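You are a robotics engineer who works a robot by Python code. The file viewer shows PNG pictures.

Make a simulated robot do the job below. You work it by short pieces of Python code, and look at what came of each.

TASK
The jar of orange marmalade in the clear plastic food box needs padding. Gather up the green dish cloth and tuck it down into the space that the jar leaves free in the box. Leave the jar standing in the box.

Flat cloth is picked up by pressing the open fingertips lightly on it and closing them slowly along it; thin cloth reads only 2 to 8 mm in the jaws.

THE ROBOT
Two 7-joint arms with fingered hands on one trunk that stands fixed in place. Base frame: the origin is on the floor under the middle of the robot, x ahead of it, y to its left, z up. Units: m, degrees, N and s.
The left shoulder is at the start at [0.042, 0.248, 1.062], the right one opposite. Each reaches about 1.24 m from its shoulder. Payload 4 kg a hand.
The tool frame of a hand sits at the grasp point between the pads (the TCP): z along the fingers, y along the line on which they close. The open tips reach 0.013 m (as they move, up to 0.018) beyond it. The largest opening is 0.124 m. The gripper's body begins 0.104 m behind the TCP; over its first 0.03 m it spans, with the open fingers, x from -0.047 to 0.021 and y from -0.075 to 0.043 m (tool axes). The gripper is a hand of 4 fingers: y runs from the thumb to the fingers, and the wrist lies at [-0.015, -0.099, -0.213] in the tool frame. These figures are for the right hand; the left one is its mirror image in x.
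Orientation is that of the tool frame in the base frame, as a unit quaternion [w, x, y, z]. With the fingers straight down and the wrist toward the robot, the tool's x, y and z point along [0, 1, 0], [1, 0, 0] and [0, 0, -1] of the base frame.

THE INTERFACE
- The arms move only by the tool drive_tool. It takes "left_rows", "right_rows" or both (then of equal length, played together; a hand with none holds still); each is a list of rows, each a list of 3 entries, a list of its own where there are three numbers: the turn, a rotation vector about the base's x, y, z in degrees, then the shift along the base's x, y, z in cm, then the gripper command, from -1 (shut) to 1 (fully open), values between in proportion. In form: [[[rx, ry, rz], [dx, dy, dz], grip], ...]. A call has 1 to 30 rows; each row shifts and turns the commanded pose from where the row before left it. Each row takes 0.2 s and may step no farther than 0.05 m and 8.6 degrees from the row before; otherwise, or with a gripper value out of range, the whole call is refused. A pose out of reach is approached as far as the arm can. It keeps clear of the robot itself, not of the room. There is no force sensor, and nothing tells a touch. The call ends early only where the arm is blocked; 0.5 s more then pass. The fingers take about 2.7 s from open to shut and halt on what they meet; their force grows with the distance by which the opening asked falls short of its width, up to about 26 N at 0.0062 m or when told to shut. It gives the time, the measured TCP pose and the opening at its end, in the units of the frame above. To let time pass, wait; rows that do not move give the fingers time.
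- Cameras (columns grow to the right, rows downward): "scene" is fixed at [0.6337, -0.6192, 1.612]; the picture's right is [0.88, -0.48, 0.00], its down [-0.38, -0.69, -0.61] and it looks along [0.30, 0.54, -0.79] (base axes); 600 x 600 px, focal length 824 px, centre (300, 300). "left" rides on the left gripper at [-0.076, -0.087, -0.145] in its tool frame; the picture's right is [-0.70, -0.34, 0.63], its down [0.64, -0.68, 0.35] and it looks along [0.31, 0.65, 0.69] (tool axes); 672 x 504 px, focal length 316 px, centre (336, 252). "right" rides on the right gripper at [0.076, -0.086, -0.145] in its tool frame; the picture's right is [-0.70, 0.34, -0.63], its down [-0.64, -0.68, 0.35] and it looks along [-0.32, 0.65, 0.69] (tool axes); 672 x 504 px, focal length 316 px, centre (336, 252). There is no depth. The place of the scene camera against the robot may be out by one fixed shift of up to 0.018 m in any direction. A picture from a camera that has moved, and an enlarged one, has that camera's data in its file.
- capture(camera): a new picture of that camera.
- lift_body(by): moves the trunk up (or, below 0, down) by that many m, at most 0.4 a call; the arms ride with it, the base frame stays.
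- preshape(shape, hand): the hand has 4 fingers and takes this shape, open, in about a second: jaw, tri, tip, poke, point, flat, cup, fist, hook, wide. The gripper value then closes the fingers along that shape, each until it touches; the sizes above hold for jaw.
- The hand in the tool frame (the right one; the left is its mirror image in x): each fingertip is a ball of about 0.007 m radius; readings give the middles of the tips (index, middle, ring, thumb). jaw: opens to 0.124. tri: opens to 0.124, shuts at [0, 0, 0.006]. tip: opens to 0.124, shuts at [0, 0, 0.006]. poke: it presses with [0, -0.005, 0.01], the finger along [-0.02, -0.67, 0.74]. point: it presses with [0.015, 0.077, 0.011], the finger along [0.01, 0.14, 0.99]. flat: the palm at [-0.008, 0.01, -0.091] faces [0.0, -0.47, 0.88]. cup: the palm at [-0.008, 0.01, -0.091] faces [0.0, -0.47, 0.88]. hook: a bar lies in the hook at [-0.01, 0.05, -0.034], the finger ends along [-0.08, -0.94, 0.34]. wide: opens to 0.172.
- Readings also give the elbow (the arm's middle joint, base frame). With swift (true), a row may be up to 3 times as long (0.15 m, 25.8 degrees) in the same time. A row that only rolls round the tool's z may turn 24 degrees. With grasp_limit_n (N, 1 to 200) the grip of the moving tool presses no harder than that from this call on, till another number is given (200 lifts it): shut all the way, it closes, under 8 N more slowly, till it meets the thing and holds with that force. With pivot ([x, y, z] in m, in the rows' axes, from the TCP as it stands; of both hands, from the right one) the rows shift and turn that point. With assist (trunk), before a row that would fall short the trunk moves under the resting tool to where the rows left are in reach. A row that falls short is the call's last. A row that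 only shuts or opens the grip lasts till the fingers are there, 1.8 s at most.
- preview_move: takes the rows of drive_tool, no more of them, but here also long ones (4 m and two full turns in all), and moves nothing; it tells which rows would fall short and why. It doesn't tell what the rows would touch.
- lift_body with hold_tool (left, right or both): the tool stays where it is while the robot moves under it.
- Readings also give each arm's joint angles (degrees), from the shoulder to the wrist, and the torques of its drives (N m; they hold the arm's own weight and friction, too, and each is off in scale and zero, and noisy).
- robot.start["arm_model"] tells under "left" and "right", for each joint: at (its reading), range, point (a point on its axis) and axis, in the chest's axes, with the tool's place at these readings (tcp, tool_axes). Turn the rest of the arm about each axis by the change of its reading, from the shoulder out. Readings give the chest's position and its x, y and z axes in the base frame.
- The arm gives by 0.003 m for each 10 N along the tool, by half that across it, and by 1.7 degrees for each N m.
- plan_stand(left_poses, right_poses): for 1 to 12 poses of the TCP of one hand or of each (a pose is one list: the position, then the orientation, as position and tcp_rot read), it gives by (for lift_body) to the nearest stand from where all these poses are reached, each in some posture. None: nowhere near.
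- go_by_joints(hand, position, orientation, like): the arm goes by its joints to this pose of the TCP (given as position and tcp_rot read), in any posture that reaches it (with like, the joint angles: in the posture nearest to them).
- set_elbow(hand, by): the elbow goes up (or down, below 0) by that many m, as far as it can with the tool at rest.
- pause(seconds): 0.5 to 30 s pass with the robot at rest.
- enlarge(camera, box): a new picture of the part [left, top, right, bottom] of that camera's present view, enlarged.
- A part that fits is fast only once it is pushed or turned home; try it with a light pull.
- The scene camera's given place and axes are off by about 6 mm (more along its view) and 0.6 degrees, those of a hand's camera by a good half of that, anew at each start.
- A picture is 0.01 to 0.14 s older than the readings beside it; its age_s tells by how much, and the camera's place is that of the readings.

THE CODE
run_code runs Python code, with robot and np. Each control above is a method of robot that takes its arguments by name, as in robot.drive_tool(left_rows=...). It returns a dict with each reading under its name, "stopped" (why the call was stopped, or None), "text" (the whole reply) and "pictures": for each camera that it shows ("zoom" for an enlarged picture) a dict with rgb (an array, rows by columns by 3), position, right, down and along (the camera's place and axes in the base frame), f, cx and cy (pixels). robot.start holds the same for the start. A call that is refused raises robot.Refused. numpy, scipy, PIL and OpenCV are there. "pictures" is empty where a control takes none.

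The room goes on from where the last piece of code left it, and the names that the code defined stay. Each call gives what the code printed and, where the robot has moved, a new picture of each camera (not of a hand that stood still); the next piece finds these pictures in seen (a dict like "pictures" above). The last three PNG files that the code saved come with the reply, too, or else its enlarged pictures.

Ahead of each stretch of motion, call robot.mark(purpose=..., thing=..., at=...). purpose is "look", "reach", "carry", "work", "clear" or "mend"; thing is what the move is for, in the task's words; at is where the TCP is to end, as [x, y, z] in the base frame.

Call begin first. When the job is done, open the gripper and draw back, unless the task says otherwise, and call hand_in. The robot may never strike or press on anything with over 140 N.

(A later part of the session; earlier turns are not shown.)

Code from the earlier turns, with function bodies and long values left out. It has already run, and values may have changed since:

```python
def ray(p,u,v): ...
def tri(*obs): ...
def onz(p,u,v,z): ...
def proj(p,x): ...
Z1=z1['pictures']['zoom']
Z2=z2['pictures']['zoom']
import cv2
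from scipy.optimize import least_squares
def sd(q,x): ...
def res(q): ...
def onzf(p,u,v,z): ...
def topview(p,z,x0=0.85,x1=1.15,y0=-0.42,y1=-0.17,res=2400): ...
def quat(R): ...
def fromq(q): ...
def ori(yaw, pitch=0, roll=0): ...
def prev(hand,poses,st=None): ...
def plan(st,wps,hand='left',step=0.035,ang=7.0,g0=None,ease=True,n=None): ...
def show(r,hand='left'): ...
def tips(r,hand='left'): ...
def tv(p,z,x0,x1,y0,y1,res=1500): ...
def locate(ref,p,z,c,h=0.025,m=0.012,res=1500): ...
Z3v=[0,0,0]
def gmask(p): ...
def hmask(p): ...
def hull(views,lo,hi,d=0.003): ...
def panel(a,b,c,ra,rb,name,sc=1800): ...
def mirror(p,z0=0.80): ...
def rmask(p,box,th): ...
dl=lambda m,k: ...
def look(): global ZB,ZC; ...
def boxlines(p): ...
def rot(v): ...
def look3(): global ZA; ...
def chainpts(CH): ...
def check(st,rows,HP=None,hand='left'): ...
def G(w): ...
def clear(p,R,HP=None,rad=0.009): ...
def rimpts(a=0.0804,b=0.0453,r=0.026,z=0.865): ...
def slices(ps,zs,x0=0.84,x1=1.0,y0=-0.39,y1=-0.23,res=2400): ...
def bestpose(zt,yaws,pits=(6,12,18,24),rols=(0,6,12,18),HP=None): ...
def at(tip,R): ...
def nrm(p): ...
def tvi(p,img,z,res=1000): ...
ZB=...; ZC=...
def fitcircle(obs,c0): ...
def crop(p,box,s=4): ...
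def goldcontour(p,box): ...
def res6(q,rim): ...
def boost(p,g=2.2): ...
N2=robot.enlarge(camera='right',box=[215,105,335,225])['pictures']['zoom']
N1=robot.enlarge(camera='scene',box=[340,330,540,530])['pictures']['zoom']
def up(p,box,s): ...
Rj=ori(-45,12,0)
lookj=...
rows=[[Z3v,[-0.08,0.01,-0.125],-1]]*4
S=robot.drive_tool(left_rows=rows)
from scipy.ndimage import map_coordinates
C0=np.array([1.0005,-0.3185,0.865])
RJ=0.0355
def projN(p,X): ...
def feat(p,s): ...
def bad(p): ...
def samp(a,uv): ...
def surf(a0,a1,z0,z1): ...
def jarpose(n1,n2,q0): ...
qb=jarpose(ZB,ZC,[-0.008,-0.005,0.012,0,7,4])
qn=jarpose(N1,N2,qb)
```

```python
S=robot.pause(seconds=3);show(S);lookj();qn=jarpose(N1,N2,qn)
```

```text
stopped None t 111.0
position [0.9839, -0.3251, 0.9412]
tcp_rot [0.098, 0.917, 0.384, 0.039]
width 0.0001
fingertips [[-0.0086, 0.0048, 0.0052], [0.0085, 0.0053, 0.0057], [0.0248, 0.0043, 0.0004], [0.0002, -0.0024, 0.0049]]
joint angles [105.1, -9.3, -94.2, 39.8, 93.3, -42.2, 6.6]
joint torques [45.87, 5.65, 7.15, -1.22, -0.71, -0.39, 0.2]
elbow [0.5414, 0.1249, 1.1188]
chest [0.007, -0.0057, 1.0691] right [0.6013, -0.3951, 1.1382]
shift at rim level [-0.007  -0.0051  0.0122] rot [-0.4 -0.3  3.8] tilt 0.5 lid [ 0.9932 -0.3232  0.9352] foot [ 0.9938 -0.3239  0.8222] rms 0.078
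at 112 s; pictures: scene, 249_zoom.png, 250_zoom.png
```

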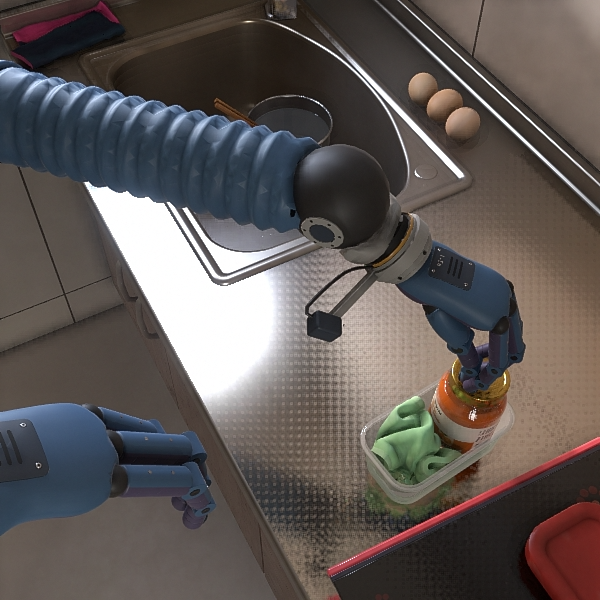

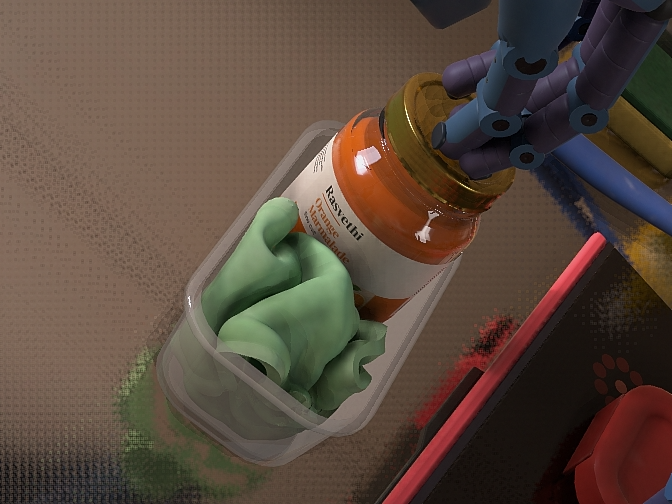

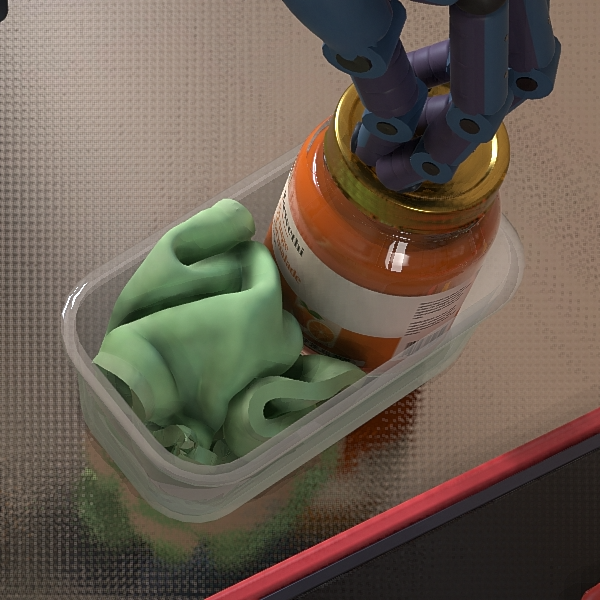

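```python
robot.mark(purpose='mend',thing='jar of orange marmalade',at=[0.985,-0.325,0.934])
rows=[[Z3v,[0.02,0,-0.13],-1]]*5+[[Z3v,Z3v,-1]]*15
S=robot.drive_tool(left_rows=rows);show(S);print(tips(S));lookj();qn=jarpose(N1,N2,qn)
```

```text
stopped None t 116.8
position [0.9825, -0.3268, 0.9394]
tcp_rot [0.099, 0.917, 0.384, 0.039]
width 0.0001
fingertips [[-0.0088, 0.006, 0.0064], [0.0093, 0.0052, 0.0049], [0.0248, 0.0043, 0.0004], [-0.0014, -0.0011, 0.0047]]
joint angles [104.7, -9.5, -94.0, 39.4, 93.2, -42.1, 6.3]
joint torques [38.19, 6.19, 1.62, -1.32, -1.12, -1.27, 0.03]
elbow [0.5436, 0.125, 1.116]
chest [0.005, -0.0042, 1.0684] right [0.601, -0.3951, 1.1384]
[[ 0.9814 -0.3382  0.9345]
 [ 0.9934 -0.3245  0.9357]
 [ 1.003  -0.3121  0.9398]
 [ 0.9814 -0.3278  0.9346]]
shift at rim level [-0.0074 -0.006   0.0121] rot [-0.3 -2.3  4.3] tilt 2.3 lid [ 0.9908 -0.3244  0.935 ] foot [ 0.9953 -0.3247  0.8221] rms 0.09
at 118 s; pictures: scene, 253_zoom.png, 254_zoom.png
```

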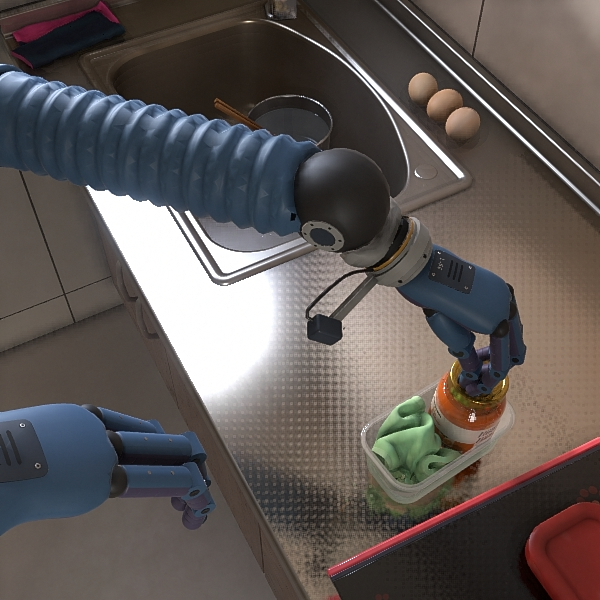

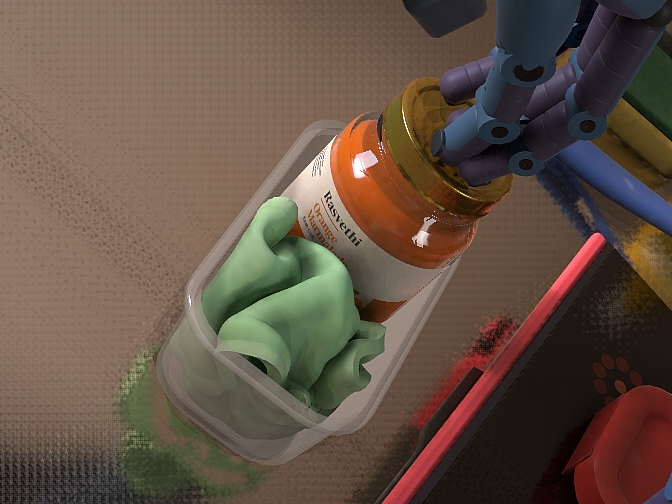

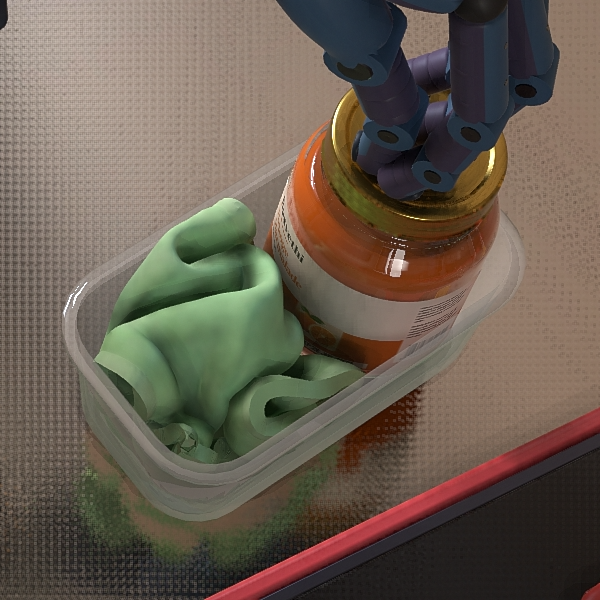

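```python
robot.mark(purpose='clear',thing='jar of orange marmalade',at=[0.87,-0.18,1.07])
rows=[[Z3v,[0.12,0.03,0.15],-1],[Z3v,[0.14,0.03,0.15],-1],[Z3v,[0.12,0.02,0.2],-1],[Z3v,[0,0,0.4],-1],[Z3v,[0,0,0.8],-1]]
st=dict(S);st['left_position']=np.array(S['left_position'])+np.sum([r[1] for r in rows],0)/100
rows+=plan(st,[([0.975,-0.315,1.0],Rj,-0.5),([0.87,-0.18,1.07],ori(-35,12,0),1)],step=0.025,ang=5,g0=-1)
pv=robot.preview_move(left_rows=rows)['text'];print(len(rows),pv)
if pv.startswith('every row'):
    S=robot.drive_tool(left_rows=rows);show(S)
    lookj();qn=jarpose(N1,N2,qn)
    S=robot.pause(seconds=8);lookj();qn=jarpose(N1,N2,qn);print(S['left_width'])
    JA=robot.enlarge(camera='left',box=[375,190,575,320])['pictures']['zoom']
```

```text
17 every row is in reach
left fingertips at the last pose, as now bent (base frame): [[0.873, -0.19, 1.058], [0.882, -0.174, 1.059], [0.889, -0.16, 1.063], [0.871, -0.179, 1.057]]
stopped None t 122.4
position [0.8729, -0.1778, 1.0625]
tcp_rot [0.093, 0.883, 0.457, 0.05]
width 0.0502
fingertips [[-0.0073, 0.0329, 0.0048], [0.0091, 0.0325, 0.0058], [0.0267, 0.0333, 0.0001], [-0.0003, -0.0324, 0.0064]]
joint angles [121.3, 13.8, -100.7, 80.2, 82.3, -47.5, 41.0]
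joint torques [46.14, 2.55, 18.18, -5.01, -0.72, 0.09, 0.4]
elbow [0.5192, 0.3342, 1.2496]
chest [0.0086, -0.0029, 1.0637] right [0.6017, -0.395, 1.1381]
shift at rim level [-0.005  -0.0043  0.0081] rot [ 0.2 -1.2  5.9] tilt 1.2 lid [ 0.9943 -0.323   0.931 ] foot [ 0.9967 -0.3225  0.8181] rms 0.095
shift at rim level [-0.0049 -0.0043  0.008 ] rot [ 0.1 -1.2  5.6] tilt 1.2 lid [ 0.9943 -0.323   0.931 ] foot [ 0.9967 -0.3226  0.818 ] rms 0.094
0.1161
at 136 s; pictures: scene, left, 261_zoom.png, 262_zoom.png, 263_zoom.png
```

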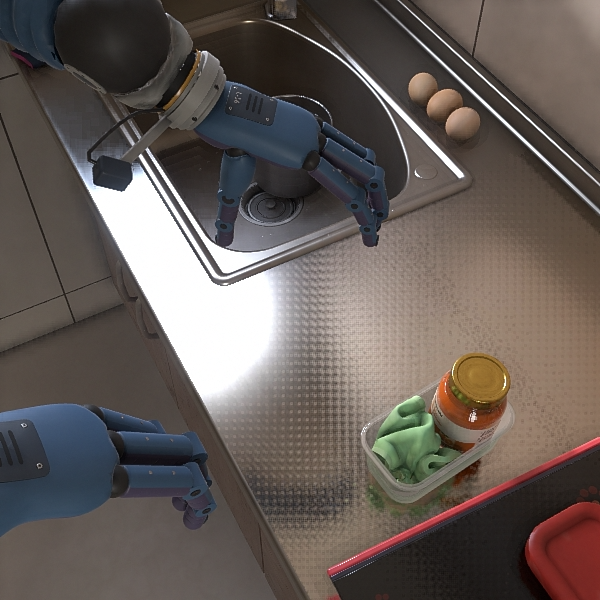

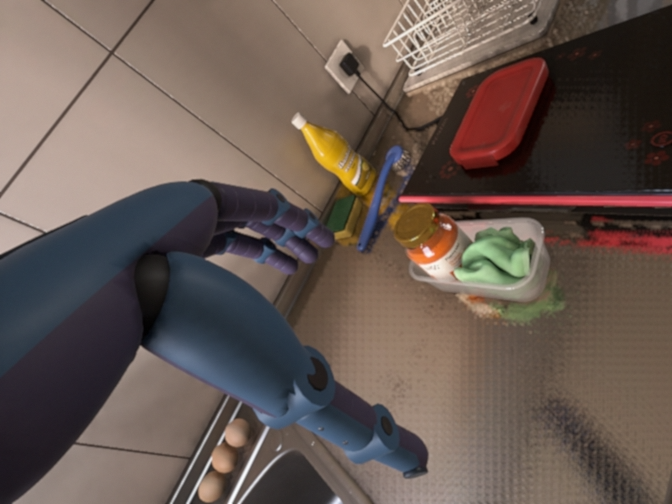

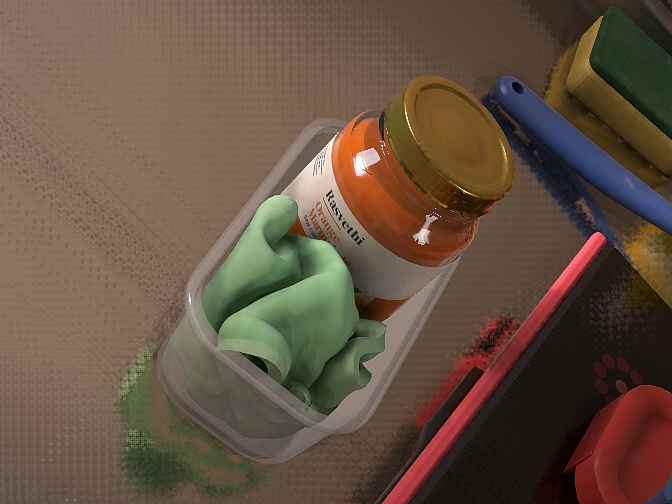

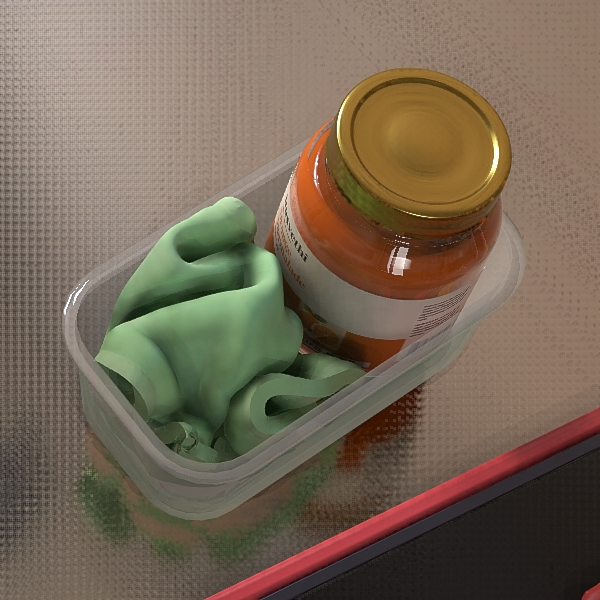

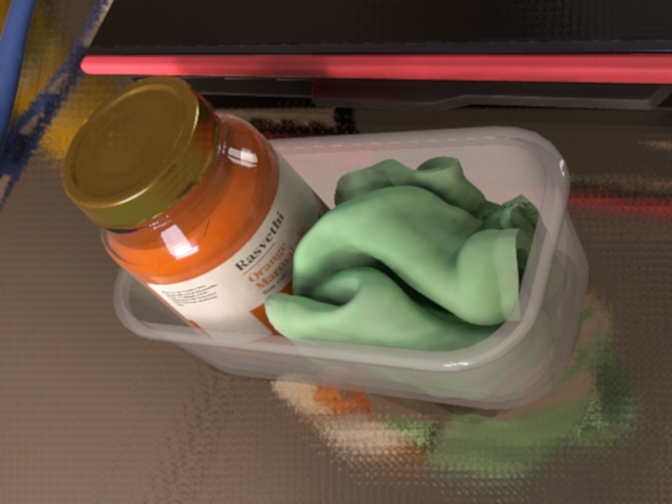

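Request:
hand_in()

```text
Handed in.
```

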